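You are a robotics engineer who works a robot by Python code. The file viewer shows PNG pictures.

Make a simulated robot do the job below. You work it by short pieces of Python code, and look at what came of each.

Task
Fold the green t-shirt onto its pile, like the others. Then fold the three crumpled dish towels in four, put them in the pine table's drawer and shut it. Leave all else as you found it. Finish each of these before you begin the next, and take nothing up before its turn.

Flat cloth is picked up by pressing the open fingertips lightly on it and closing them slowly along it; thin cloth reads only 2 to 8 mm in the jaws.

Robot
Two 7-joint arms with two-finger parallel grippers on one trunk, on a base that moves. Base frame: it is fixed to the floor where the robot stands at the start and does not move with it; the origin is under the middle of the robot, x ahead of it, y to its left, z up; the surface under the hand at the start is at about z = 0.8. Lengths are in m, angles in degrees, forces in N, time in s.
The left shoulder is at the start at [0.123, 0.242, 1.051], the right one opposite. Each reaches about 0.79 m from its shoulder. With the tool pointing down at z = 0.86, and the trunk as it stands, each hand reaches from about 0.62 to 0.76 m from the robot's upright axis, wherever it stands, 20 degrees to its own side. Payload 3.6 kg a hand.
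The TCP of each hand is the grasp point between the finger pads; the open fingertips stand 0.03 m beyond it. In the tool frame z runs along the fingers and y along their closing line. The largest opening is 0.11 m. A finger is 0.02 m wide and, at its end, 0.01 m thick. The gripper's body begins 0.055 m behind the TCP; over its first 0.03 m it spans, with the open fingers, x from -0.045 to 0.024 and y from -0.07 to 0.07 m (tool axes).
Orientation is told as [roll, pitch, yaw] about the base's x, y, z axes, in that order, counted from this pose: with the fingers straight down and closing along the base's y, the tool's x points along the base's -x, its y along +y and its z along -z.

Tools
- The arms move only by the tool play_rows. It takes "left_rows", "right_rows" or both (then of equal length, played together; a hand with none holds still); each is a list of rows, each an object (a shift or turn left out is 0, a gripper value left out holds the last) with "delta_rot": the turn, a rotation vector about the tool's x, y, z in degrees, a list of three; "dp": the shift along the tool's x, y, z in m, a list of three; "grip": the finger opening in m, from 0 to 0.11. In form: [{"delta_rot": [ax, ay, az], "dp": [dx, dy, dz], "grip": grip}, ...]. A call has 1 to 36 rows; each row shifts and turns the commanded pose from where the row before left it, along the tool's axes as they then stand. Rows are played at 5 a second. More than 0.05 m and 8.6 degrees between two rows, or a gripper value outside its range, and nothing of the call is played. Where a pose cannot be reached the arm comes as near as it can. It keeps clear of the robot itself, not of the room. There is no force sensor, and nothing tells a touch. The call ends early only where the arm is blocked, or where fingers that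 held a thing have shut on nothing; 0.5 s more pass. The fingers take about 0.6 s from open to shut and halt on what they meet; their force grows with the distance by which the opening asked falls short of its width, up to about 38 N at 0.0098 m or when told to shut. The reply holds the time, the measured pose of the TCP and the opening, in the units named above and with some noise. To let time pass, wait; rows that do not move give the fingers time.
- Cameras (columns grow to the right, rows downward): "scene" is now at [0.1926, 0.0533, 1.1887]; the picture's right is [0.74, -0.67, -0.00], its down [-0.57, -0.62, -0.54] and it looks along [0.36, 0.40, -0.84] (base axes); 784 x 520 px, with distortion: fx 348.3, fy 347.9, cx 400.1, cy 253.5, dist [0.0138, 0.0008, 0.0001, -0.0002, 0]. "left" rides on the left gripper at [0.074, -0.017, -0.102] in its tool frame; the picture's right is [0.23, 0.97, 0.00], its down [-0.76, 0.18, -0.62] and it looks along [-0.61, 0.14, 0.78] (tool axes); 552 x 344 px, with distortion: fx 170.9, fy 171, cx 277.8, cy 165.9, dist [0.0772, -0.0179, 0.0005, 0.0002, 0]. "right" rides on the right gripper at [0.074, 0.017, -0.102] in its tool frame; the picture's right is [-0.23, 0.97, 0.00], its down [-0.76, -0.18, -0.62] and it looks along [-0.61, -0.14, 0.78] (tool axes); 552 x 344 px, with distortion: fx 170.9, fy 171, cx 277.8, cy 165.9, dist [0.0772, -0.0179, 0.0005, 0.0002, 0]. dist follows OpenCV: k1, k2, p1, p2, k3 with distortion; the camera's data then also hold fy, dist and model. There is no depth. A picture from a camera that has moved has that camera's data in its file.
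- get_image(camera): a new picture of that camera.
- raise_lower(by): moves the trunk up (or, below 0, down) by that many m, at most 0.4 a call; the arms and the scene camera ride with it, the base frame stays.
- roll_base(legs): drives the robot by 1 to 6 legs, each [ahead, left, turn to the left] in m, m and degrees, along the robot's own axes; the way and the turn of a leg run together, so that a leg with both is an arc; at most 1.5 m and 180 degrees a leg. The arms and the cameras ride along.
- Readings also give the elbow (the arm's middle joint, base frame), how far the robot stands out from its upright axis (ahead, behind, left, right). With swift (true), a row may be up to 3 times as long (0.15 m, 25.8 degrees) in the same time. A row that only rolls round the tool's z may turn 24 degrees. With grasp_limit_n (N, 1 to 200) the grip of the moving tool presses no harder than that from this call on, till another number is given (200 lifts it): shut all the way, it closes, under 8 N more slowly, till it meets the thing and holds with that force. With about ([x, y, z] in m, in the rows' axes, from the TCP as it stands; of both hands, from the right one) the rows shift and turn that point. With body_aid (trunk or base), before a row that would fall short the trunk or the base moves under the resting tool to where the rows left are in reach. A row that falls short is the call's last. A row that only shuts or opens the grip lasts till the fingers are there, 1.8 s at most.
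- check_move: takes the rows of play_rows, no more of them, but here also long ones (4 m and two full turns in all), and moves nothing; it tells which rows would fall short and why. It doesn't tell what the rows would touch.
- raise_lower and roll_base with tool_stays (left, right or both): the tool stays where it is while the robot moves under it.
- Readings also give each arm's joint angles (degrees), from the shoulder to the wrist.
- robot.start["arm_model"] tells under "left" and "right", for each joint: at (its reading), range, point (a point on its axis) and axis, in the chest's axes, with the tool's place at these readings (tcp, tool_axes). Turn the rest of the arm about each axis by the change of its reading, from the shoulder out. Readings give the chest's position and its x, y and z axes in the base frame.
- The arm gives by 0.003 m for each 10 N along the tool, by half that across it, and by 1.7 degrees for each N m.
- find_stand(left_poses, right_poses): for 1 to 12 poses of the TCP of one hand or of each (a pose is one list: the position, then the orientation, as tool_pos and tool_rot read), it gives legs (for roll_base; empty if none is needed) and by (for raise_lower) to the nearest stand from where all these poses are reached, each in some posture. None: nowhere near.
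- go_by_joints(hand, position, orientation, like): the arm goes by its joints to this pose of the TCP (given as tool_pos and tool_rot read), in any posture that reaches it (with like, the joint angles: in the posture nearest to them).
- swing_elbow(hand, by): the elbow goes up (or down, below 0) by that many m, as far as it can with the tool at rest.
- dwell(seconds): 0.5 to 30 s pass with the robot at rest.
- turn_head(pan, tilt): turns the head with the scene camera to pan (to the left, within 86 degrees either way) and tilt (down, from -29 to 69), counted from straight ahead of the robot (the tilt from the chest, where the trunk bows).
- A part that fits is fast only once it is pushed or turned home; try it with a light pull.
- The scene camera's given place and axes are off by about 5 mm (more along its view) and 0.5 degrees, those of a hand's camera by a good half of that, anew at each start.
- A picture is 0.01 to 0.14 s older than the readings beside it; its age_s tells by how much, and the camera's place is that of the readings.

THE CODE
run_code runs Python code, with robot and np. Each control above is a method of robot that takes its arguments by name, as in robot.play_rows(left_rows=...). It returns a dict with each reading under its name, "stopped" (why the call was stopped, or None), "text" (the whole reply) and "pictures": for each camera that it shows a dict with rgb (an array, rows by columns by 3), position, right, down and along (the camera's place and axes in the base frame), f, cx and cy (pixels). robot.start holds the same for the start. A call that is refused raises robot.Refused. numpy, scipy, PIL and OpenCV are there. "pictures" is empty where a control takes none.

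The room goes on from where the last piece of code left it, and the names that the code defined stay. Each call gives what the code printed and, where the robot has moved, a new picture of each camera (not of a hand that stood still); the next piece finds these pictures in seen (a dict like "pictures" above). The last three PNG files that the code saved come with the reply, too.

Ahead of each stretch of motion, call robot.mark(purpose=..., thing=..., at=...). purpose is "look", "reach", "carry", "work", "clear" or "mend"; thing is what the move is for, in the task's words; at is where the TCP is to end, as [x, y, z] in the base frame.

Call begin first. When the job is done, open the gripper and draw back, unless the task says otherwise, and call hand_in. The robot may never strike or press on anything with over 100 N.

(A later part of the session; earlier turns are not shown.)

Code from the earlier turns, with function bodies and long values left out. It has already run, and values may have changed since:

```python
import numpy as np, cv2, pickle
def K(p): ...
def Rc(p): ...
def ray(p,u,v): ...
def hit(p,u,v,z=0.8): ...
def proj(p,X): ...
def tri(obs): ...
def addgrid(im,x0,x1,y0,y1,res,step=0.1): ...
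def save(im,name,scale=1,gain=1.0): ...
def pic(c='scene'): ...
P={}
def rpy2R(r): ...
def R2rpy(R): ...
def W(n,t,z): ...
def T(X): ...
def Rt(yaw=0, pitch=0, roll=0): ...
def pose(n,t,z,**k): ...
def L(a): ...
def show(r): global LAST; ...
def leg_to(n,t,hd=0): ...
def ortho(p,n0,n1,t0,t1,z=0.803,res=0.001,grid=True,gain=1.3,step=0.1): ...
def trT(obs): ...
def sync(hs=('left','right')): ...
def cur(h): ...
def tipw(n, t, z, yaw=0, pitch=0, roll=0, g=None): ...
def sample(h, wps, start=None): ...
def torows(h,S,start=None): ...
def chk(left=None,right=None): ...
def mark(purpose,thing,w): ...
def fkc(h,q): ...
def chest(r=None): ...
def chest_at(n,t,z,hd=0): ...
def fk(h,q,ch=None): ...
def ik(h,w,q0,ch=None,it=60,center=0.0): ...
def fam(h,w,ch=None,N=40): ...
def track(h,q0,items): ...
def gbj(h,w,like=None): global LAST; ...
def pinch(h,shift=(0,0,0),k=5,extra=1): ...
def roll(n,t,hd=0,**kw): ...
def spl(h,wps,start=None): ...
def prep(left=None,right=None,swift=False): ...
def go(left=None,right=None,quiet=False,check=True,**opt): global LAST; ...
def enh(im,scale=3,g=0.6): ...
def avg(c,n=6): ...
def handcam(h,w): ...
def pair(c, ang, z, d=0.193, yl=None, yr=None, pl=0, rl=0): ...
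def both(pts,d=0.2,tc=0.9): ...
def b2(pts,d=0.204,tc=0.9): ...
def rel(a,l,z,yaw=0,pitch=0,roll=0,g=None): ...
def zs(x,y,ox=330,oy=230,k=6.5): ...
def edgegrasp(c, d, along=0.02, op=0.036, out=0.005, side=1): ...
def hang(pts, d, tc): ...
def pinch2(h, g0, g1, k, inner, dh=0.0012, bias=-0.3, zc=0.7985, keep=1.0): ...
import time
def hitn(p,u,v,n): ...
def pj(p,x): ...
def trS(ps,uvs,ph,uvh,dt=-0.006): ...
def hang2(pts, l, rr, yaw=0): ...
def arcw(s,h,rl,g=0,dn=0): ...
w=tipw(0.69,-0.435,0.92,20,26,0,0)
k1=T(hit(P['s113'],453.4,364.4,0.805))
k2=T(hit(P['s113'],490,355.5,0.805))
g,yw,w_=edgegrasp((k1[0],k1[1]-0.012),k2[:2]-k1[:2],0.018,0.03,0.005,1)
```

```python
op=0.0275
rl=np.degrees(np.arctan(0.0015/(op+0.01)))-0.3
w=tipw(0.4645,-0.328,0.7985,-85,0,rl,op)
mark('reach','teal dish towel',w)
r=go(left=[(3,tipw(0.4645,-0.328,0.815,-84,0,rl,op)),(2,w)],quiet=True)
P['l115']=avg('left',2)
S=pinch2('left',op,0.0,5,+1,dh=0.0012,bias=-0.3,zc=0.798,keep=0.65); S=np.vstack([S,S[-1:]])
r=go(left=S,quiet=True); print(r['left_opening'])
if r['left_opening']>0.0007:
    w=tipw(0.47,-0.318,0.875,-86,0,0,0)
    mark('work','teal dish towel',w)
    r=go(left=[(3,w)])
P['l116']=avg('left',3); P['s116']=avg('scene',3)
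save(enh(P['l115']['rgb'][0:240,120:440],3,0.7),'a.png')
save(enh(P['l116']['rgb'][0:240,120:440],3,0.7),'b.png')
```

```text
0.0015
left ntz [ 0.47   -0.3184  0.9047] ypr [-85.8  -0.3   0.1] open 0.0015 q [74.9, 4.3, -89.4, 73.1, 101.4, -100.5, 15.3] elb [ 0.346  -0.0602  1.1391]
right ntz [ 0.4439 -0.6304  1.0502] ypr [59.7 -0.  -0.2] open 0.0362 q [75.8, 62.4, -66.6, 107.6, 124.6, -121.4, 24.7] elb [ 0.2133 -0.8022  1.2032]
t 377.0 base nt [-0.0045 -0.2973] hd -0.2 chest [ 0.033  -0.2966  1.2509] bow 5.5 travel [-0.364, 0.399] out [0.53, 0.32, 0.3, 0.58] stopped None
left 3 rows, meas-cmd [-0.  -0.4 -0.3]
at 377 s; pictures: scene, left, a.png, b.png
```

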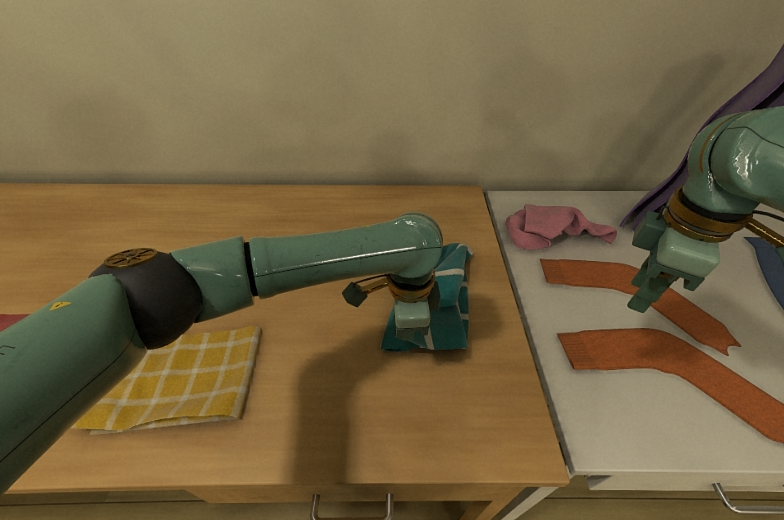

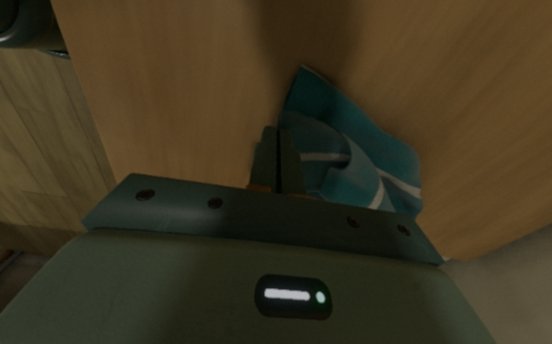

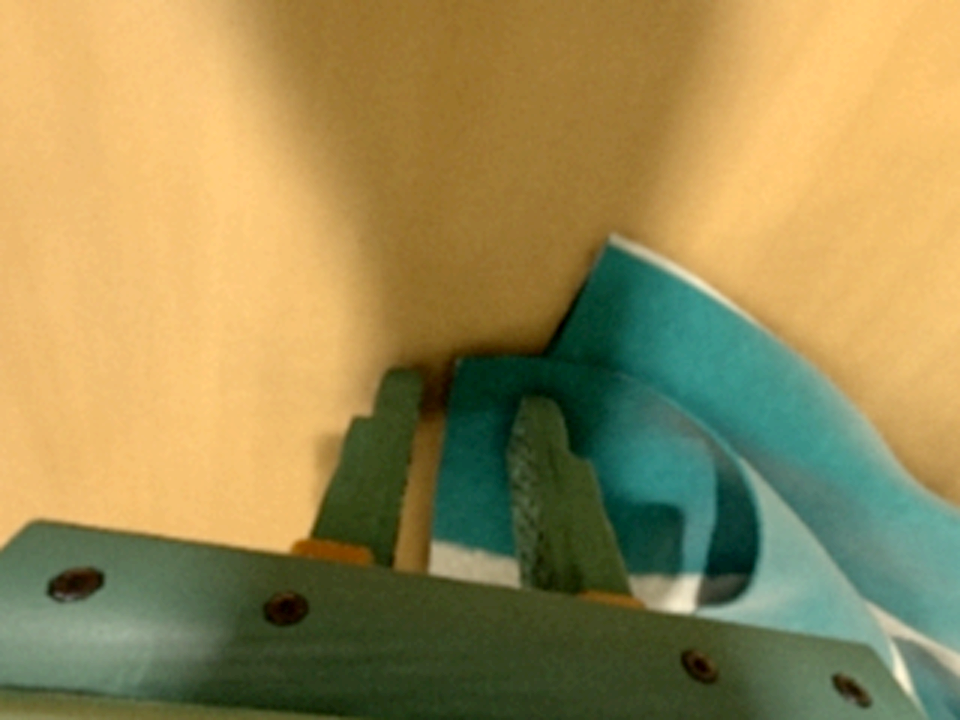

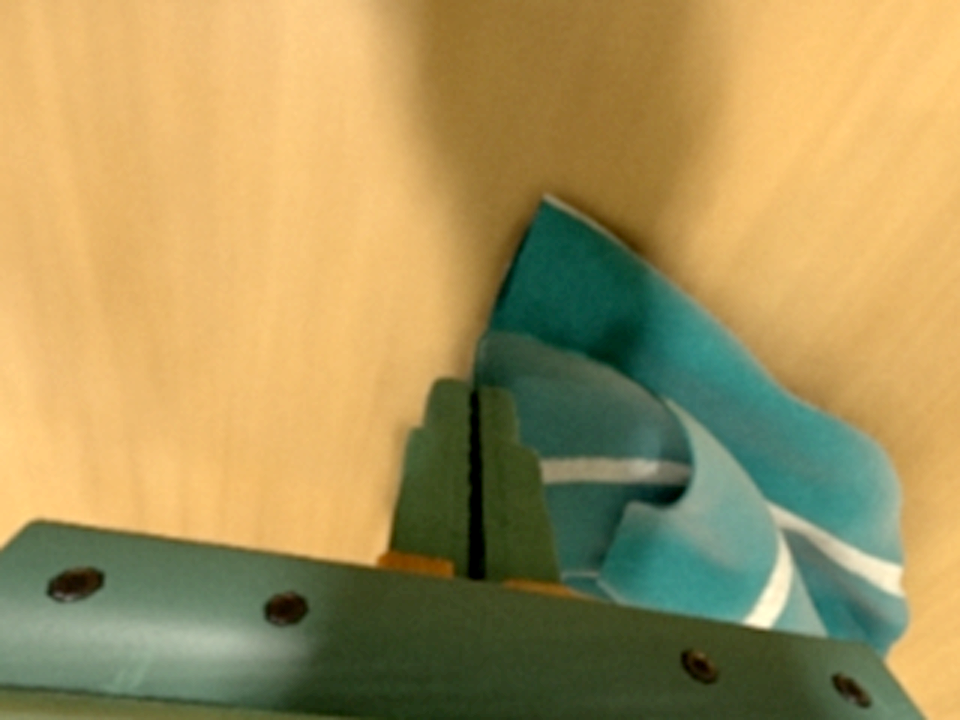

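```python
w=tipw(0.48,-0.19,1.25,-90,0,0,0)
mark('work','teal dish towel',w)
r=go(left=[(4,tipw(0.475,-0.28,1.04,-88,0,0,0)),(4,tipw(0.48,-0.225,1.19,-90,0,0,0)),(3,w)])
time.sleep(1.2)
P['s117']=avg('scene',3); P['l117']=avg('left',3)
save(enh(P['s117']['rgb'][95:420,230:480],4,0.55),'a.png')
save(enh(P['l117']['rgb'][0:200,190:380],5,0.6),'b.png')
```

```text
left ntz [ 0.48   -0.1896  1.2805] ypr [-89.8  -0.    0. ] open 0.0014 q [121.6, 22.4, -87.9, 79.3, 161.9, -134.0, 20.6] elb [0.3219 0.036  1.382 ]
right ntz [ 0.4438 -0.6302  1.0502] ypr [59.7 -0.  -0.2] open 0.0362 q [75.8, 62.4, -66.6, 107.6, 124.6, -121.4, 24.7] elb [ 0.2133 -0.8022  1.2032]
t 379.6 base nt [-0.0045 -0.2973] hd -0.2 chest [ 0.0329 -0.2963  1.2509] bow 5.5 travel [-0.364, 0.399] out [0.54, 0.32, 0.4, 0.58] stopped None
left 11 rows, meas-cmd [-0.   0.4  0.5]
at 381 s; pictures: scene, left, a.png, b.png
```

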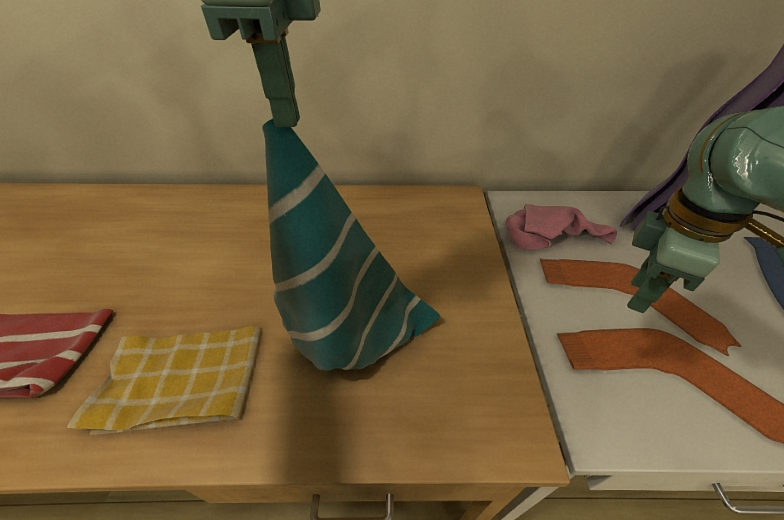

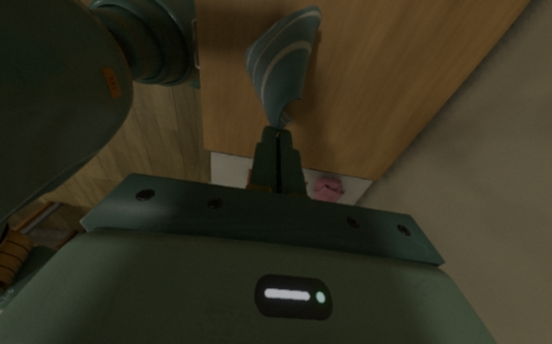

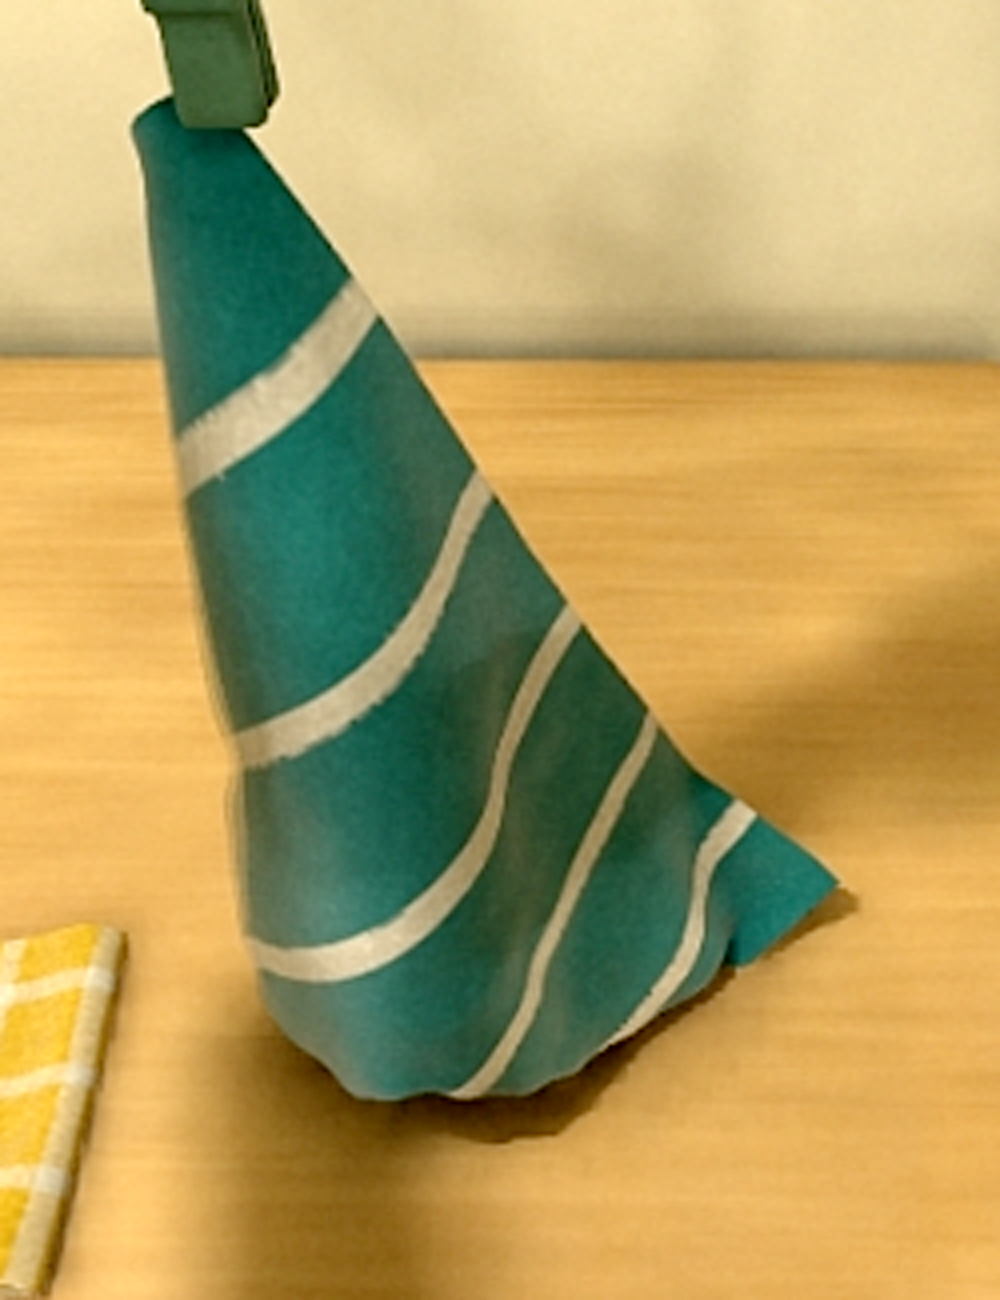

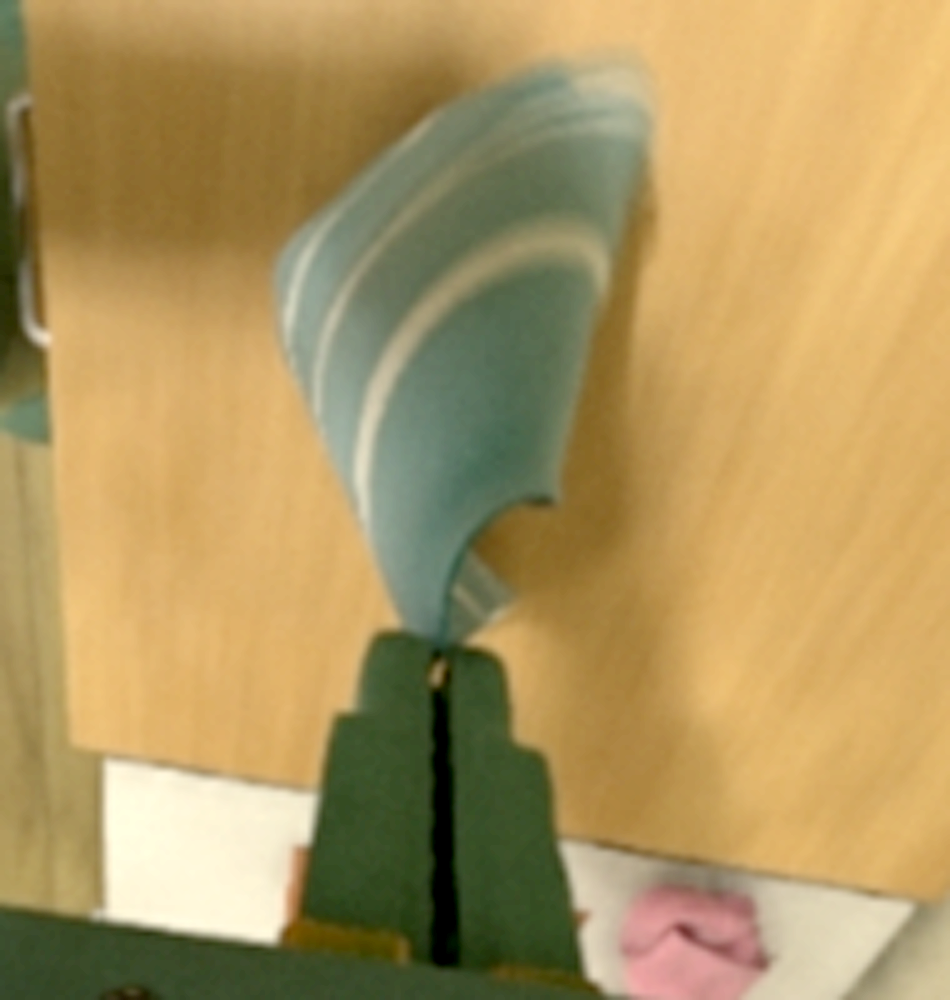

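```python
for z in (0.804,0.82,0.84): print(z,T(hit(P['s117'],440,317,z)),T(hit(P['l117'],190+515/5,603/5,z)))
w=tipw(0.525,-0.39,0.885,108,0,0,0.036)
mark('reach','teal dish towel',w)
r=go(left=[(2,tipw(0.475,-0.175,1.225,-90,0,0,0)),(4,tipw(0.465,-0.125,1.165,-90,0,0,0))],right=[(6,[0.49,-0.50,0.99,86,0,0,0.036]),(5,w)])
P['s118']=avg('scene',3); P['r118']=avg('right',5)
save(enh(P['r118']['rgb'][0:240,120:440],4,0.6),'a.png')
save(ortho(P['r118'],0.42,0.60,-0.44,-0.26,0.804,0.0002,step=0.02,gain=1.8),'b.png')
```

```text
0.804 [ 0.5534 -0.3798  0.804 ] [ 0.5732 -0.3513  0.804 ]
0.82 [ 0.5423 -0.3776  0.82  ] [ 0.5701 -0.3448  0.82  ]
0.84 [ 0.5284 -0.3749  0.84  ] [ 0.5663 -0.3367  0.84  ]
left ntz [ 0.465  -0.1244  1.195 ] ypr [-89.8   0.1   0. ] open 0.0014 q [109.4, 37.3, -83.8, 97.7, 149.5, -128.9, 19.1] elb [0.3104 0.1104 1.3151]
right ntz [ 0.5247 -0.3908  0.9146] ypr [108.3  -0.2   0.3] open 0.0362 q [65.7, 15.9, -68.0, 73.5, 96.7, -114.4, -19.6] elb [ 0.3236 -0.5986  1.1052]
t 383.9 base nt [-0.0045 -0.2973] hd -0.2 chest [ 0.0333 -0.2961  1.25  ] bow 5.6 travel [-0.364, 0.399] out [0.59, 0.32, 0.48, 0.38] stopped None
left 11 rows, meas-cmd [ 0.   0.6 -0. ]
right 11 rows, meas-cmd [-0.3 -0.8 -0.4]
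at 384 s; pictures: scene, right, left, a.png, b.png
```

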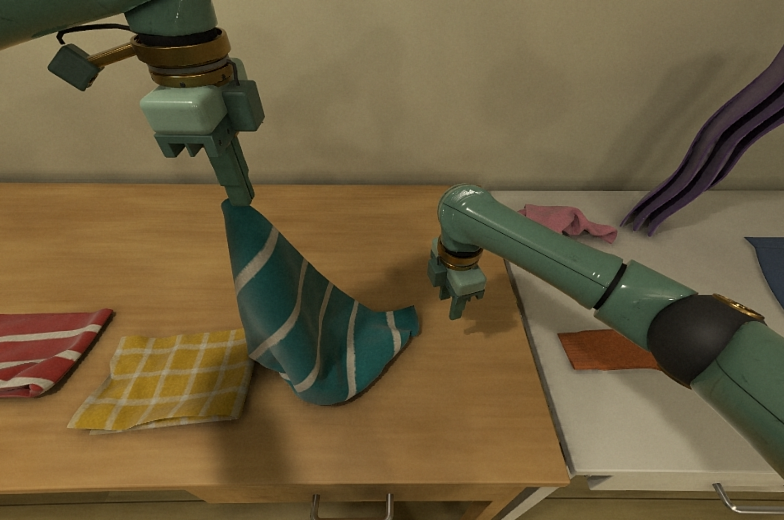

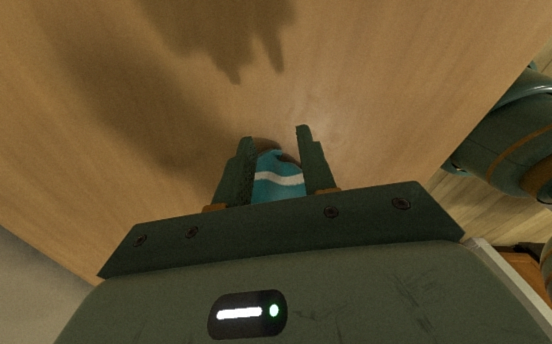

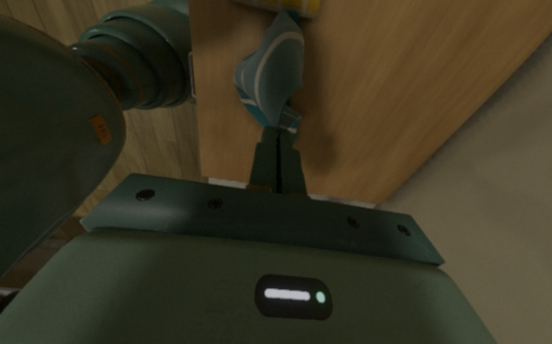

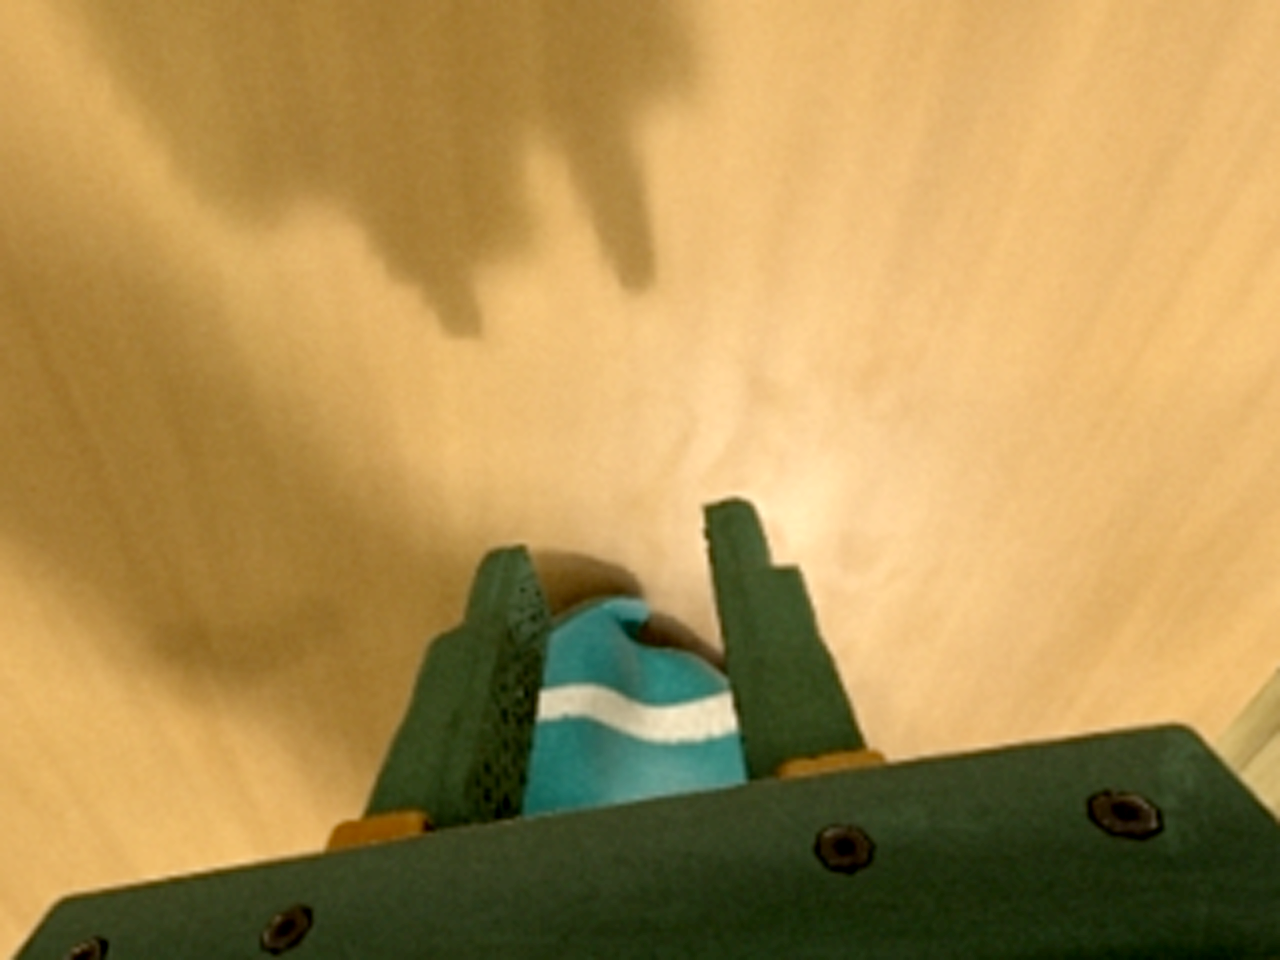

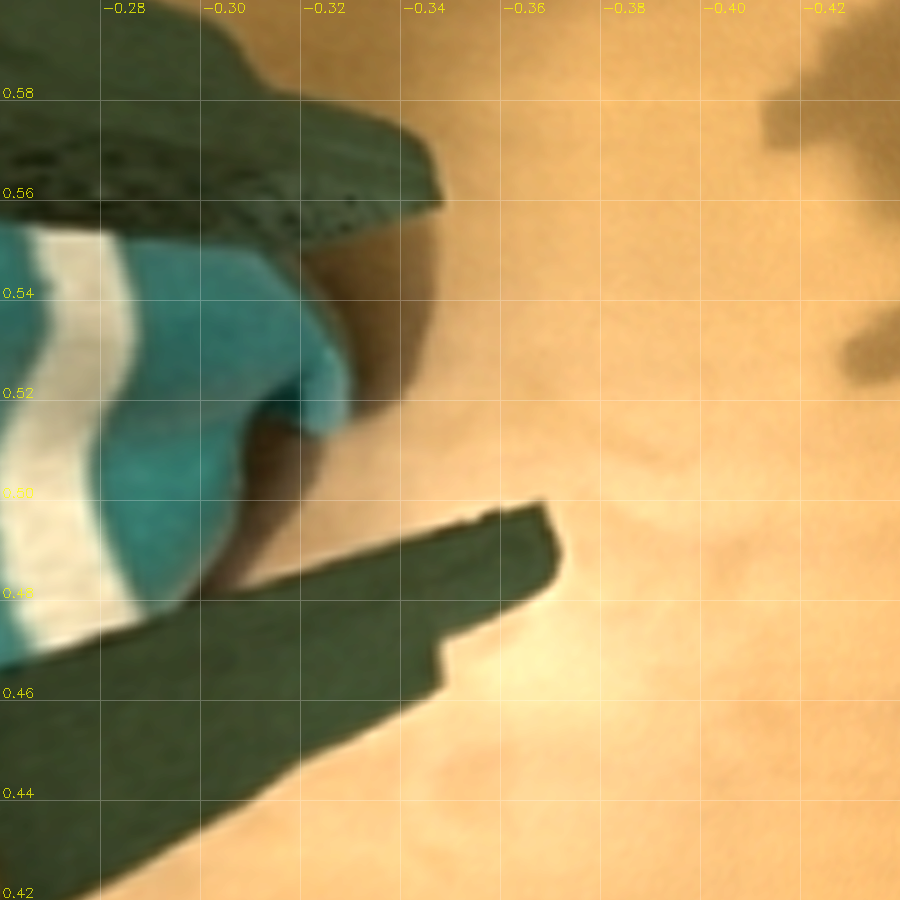

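```python
P['s118']=avg('scene',8); P['l118']=avg('left',8)
save(enh(P['s118']['rgb'][285:365,360:440],14,0.55),'a.png')
save(enh(P['l118']['rgb'][85:150,260:325],14,0.55),'b.png')
save(enh(P['r118']['rgb'][125:205,235:320],13,0.55),'c.png')
```

```text
at 386 s; pictures: a.png, b.png, c.png
```

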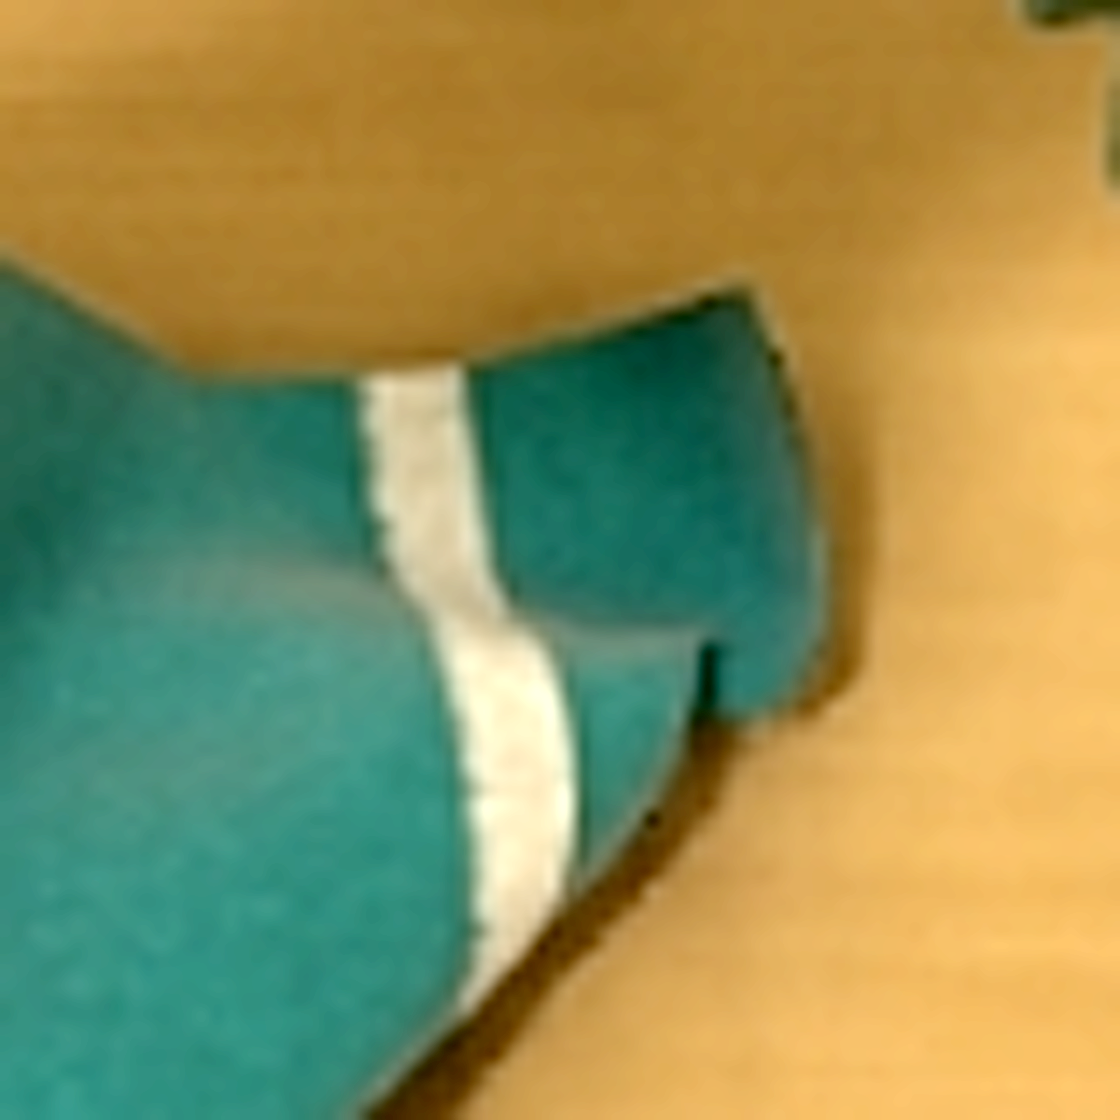

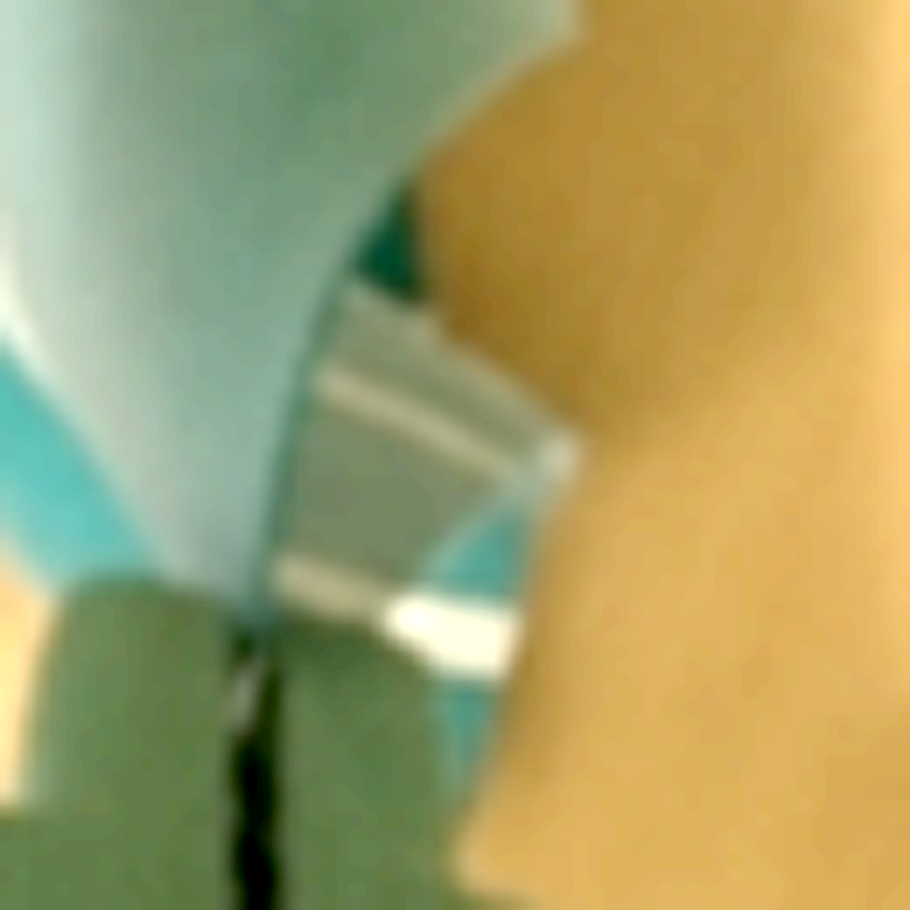

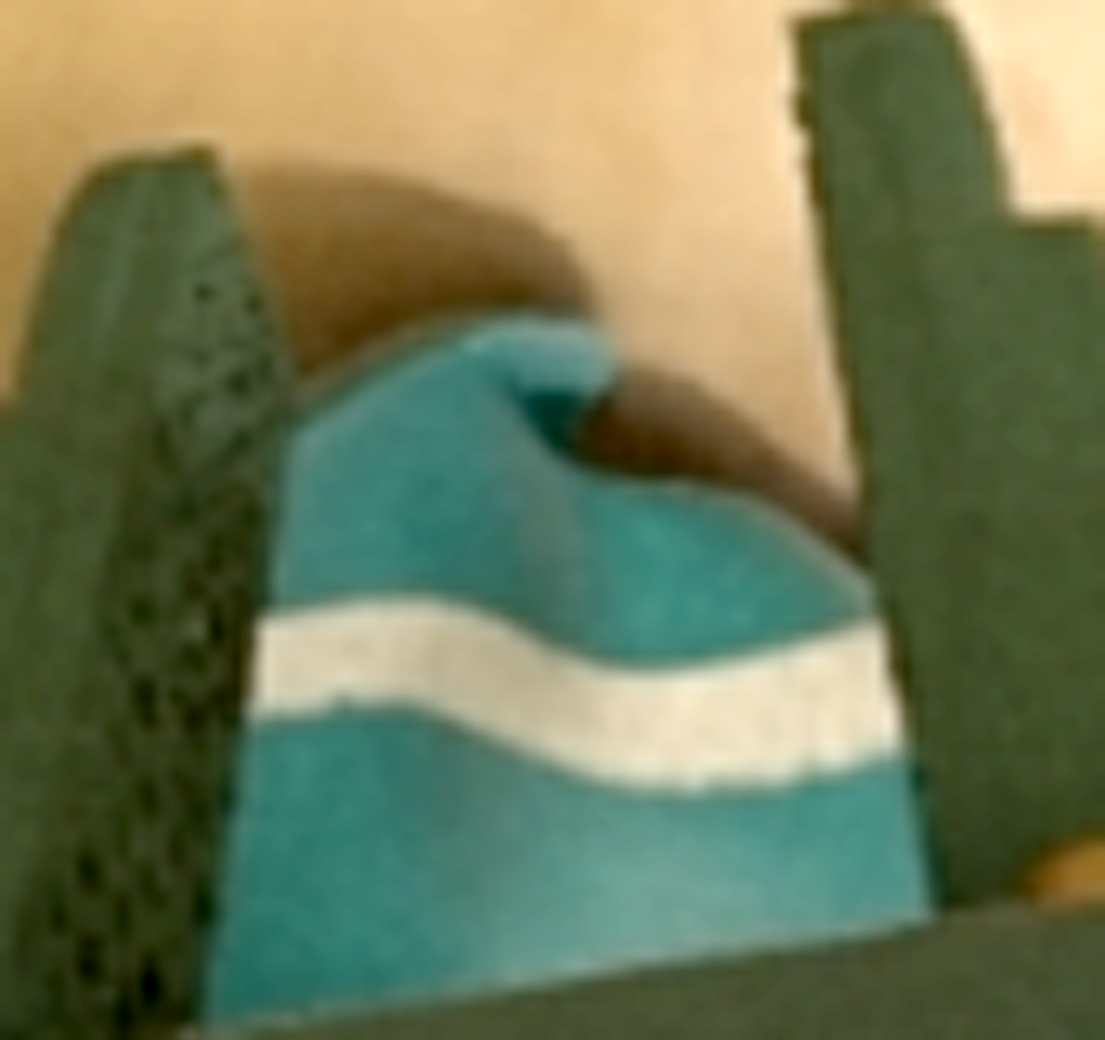

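```python
for z in (0.82,0.835,0.85): print(z,T(hit(P['s118'],413,305.4,z)),T(hit(P['s118'],389.5,311.4,z)))
w=tipw(0.552,-0.328,0.872,98,0,0,0.04)
mark('reach','teal dish towel',w)
r=go(right=[(3,w)])
P['r119']=avg('right',6)
save(enh(P['r119']['rgb'][40:220,180:380],6,0.55),'a.png')
```

```text
0.82 [ 0.5708 -0.324   0.82  ] [ 0.5559 -0.2757  0.82  ]
0.835 [ 0.5597 -0.3233  0.835 ] [ 0.5451 -0.2762  0.835 ]
0.85 [ 0.5486 -0.3226  0.85  ] [ 0.5344 -0.2767  0.85  ]
left ntz [ 0.4652 -0.1241  1.1949] ypr [-89.8   0.1   0. ] open 0.0014 q [109.4, 37.3, -83.8, 97.7, 149.5, -128.9, 19.1] elb [0.3104 0.1104 1.3151]
right ntz [ 0.5519 -0.3285  0.9019] ypr [98.2 -0.2 -0.1] open 0.0393 q [68.4, 1.4, -68.3, 52.8, 90.4, -107.8, -17.5] elb [ 0.3344 -0.5197  1.1151]
t 387.3 base nt [-0.0045 -0.2973] hd -0.2 chest [ 0.0334 -0.2959  1.25  ] bow 5.6 travel [-0.364, 0.399] out [0.61, 0.32, 0.48, 0.3] stopped None
right 3 rows, meas-cmd [-0.1 -0.5 -0.1]
at 388 s; pictures: scene, right, a.png
```

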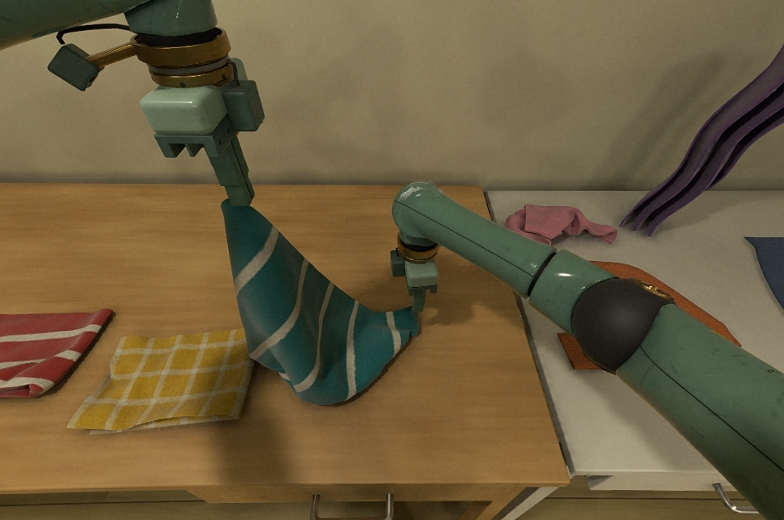

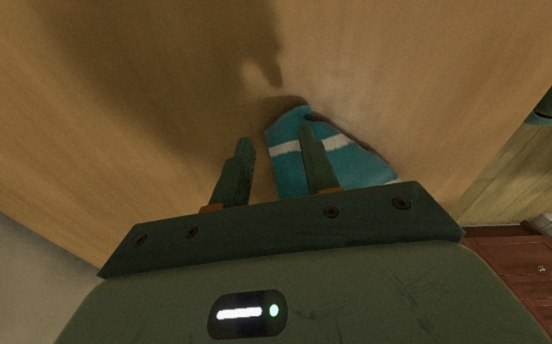

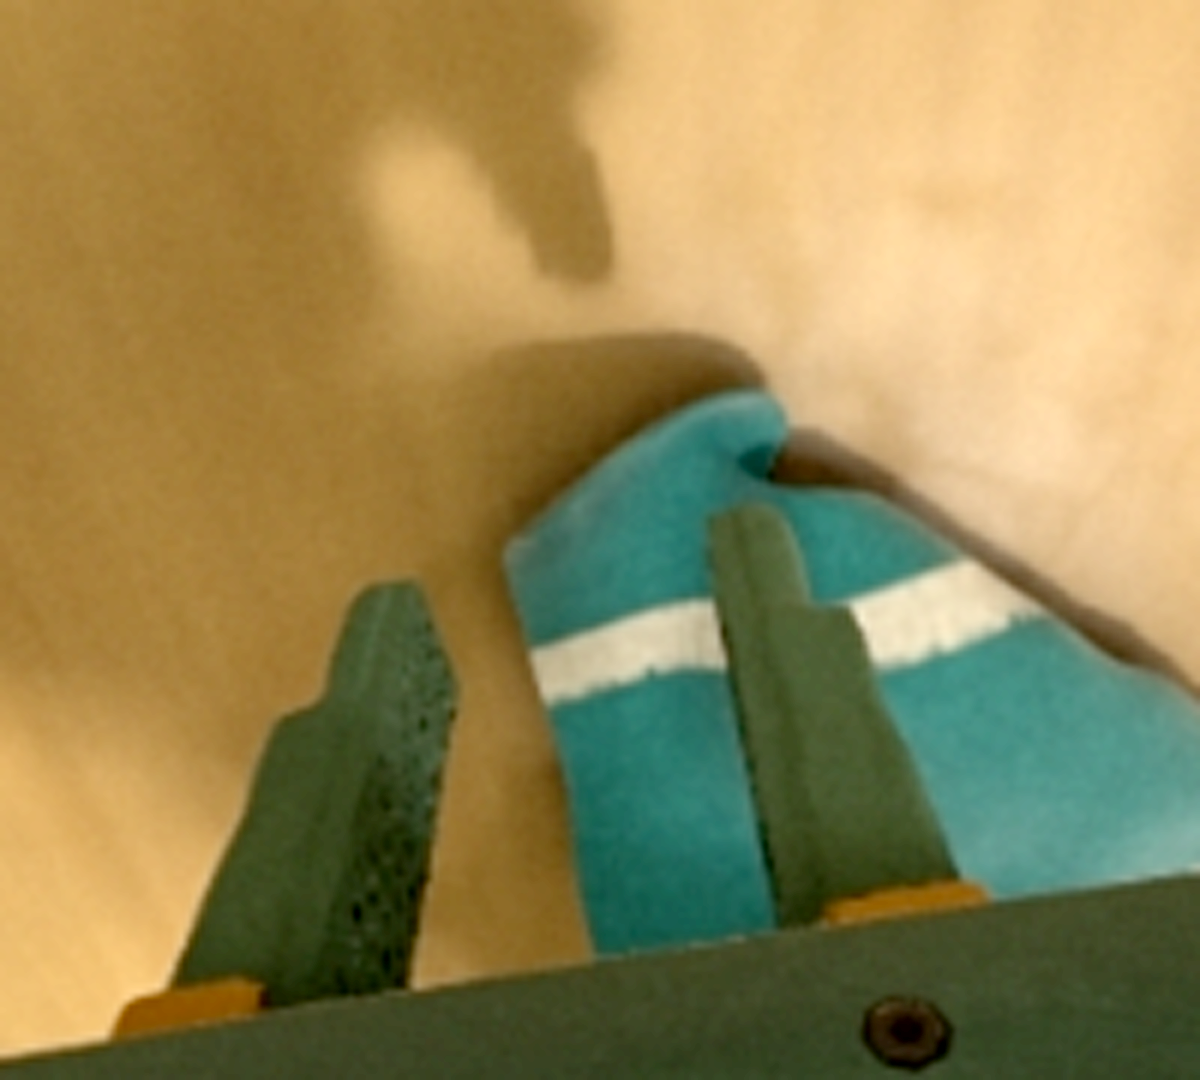

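```python
import inspect
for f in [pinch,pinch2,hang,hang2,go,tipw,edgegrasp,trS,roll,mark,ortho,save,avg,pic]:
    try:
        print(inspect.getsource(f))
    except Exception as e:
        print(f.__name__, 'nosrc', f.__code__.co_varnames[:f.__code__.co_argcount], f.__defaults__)
print(cur('left'),cur('right'))
P['r126']=avg('right',4); P['s126']=avg('scene',4)
save(P['r126'],'a.png',2.5,1.0); save(P['s126'],'b.png',1.8,1.0)
```

```text
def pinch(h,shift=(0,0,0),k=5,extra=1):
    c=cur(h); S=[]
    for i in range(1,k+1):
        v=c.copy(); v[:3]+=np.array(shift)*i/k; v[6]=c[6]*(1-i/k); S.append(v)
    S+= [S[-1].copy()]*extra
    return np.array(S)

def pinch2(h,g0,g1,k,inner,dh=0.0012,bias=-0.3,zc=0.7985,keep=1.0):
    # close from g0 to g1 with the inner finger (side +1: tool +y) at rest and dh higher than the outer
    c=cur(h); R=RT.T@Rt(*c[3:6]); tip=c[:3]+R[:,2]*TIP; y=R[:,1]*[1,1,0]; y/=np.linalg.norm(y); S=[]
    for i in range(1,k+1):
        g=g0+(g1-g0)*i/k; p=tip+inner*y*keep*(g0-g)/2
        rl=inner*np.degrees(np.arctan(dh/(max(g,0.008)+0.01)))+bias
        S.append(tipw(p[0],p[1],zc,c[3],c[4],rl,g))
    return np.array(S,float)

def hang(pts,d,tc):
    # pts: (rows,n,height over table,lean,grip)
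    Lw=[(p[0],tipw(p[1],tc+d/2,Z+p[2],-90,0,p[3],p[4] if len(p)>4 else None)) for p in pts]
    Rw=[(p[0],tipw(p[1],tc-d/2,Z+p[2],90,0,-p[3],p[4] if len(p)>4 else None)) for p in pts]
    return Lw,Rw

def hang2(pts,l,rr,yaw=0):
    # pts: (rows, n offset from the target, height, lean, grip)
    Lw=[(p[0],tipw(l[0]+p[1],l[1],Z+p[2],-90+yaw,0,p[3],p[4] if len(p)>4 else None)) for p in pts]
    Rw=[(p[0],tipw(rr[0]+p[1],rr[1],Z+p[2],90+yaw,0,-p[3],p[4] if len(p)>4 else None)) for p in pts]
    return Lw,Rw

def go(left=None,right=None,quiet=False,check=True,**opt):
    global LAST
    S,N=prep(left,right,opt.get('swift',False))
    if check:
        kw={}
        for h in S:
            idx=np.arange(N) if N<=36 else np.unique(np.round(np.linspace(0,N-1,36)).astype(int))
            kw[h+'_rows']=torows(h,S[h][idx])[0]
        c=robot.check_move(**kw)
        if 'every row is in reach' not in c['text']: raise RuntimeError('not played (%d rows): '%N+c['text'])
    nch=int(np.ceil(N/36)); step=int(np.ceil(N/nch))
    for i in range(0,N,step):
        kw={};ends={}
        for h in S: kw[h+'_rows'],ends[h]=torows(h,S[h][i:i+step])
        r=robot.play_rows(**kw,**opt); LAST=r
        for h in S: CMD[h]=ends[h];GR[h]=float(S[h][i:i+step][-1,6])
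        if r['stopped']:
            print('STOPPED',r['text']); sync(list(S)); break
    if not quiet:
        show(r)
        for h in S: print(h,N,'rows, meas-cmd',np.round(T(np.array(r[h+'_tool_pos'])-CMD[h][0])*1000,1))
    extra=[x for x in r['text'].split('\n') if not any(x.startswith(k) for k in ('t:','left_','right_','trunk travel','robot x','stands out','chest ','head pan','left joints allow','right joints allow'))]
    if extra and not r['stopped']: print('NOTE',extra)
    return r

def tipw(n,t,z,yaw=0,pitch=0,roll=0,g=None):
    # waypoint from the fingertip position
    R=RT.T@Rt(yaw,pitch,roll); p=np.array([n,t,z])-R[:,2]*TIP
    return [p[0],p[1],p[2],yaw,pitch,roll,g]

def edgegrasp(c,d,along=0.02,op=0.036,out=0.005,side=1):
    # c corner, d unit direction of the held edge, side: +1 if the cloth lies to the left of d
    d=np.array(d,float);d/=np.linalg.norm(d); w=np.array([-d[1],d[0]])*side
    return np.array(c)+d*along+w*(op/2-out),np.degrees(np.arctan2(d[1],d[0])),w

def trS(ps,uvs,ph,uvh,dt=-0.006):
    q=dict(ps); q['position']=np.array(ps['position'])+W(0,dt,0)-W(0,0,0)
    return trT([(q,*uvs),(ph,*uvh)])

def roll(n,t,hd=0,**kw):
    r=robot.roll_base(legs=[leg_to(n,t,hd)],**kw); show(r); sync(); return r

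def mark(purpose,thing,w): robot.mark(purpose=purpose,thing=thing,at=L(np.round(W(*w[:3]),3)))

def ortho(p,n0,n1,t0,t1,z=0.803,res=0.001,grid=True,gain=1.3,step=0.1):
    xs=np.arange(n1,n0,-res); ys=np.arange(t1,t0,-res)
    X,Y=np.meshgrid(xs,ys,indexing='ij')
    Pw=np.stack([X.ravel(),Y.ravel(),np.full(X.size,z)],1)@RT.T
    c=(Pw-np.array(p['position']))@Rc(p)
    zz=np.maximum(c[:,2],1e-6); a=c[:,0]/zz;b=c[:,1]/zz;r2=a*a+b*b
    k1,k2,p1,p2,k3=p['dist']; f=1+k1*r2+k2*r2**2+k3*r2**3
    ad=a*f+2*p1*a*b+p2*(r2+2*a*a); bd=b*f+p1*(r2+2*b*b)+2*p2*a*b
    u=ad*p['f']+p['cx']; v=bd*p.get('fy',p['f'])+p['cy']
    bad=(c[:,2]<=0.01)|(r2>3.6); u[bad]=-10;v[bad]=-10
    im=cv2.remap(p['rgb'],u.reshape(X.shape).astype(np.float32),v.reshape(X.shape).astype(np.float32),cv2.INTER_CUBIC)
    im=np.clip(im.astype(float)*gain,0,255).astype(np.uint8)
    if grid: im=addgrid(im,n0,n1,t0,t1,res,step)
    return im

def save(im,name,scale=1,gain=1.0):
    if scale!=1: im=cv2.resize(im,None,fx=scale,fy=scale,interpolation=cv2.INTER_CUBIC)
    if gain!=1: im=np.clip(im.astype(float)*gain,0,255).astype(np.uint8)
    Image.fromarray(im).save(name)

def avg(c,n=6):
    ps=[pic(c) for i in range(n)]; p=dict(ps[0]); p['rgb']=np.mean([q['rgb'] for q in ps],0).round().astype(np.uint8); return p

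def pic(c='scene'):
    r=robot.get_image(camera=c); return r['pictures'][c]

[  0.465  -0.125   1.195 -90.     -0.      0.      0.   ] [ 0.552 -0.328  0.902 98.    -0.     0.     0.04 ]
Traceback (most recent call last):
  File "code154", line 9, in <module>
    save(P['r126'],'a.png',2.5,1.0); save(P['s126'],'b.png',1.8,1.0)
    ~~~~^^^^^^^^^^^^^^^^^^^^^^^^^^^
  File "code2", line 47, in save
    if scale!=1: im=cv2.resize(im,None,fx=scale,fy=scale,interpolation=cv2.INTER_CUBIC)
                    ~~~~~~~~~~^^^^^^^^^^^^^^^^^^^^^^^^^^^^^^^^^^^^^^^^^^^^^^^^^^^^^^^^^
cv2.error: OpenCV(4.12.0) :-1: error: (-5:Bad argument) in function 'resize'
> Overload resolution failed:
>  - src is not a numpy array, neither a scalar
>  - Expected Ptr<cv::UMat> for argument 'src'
at 388 s; pictures: none, as the robot has not moved
```

```python
save(P['r126']['rgb'],'a.png',2.5,1.2); save(P['s126']['rgb'],'b.png',1.8,1.1)
save(ortho(P['r126'],0.25,0.75,-0.55,-0.05,z=0.81,res=0.0006,step=0.05),'c.png')
print(trS(P['s118'],(413,305.4),P['r119'],(264,131.5)))
```

```text
[ 0.5643 -0.3252  0.8364] [array([-2. , -2.2]), array([ 3.1, -4.9])]
[ 0.5643 -0.3252  0.8364]
at 388 s; pictures: a.png, b.png, c.png
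```

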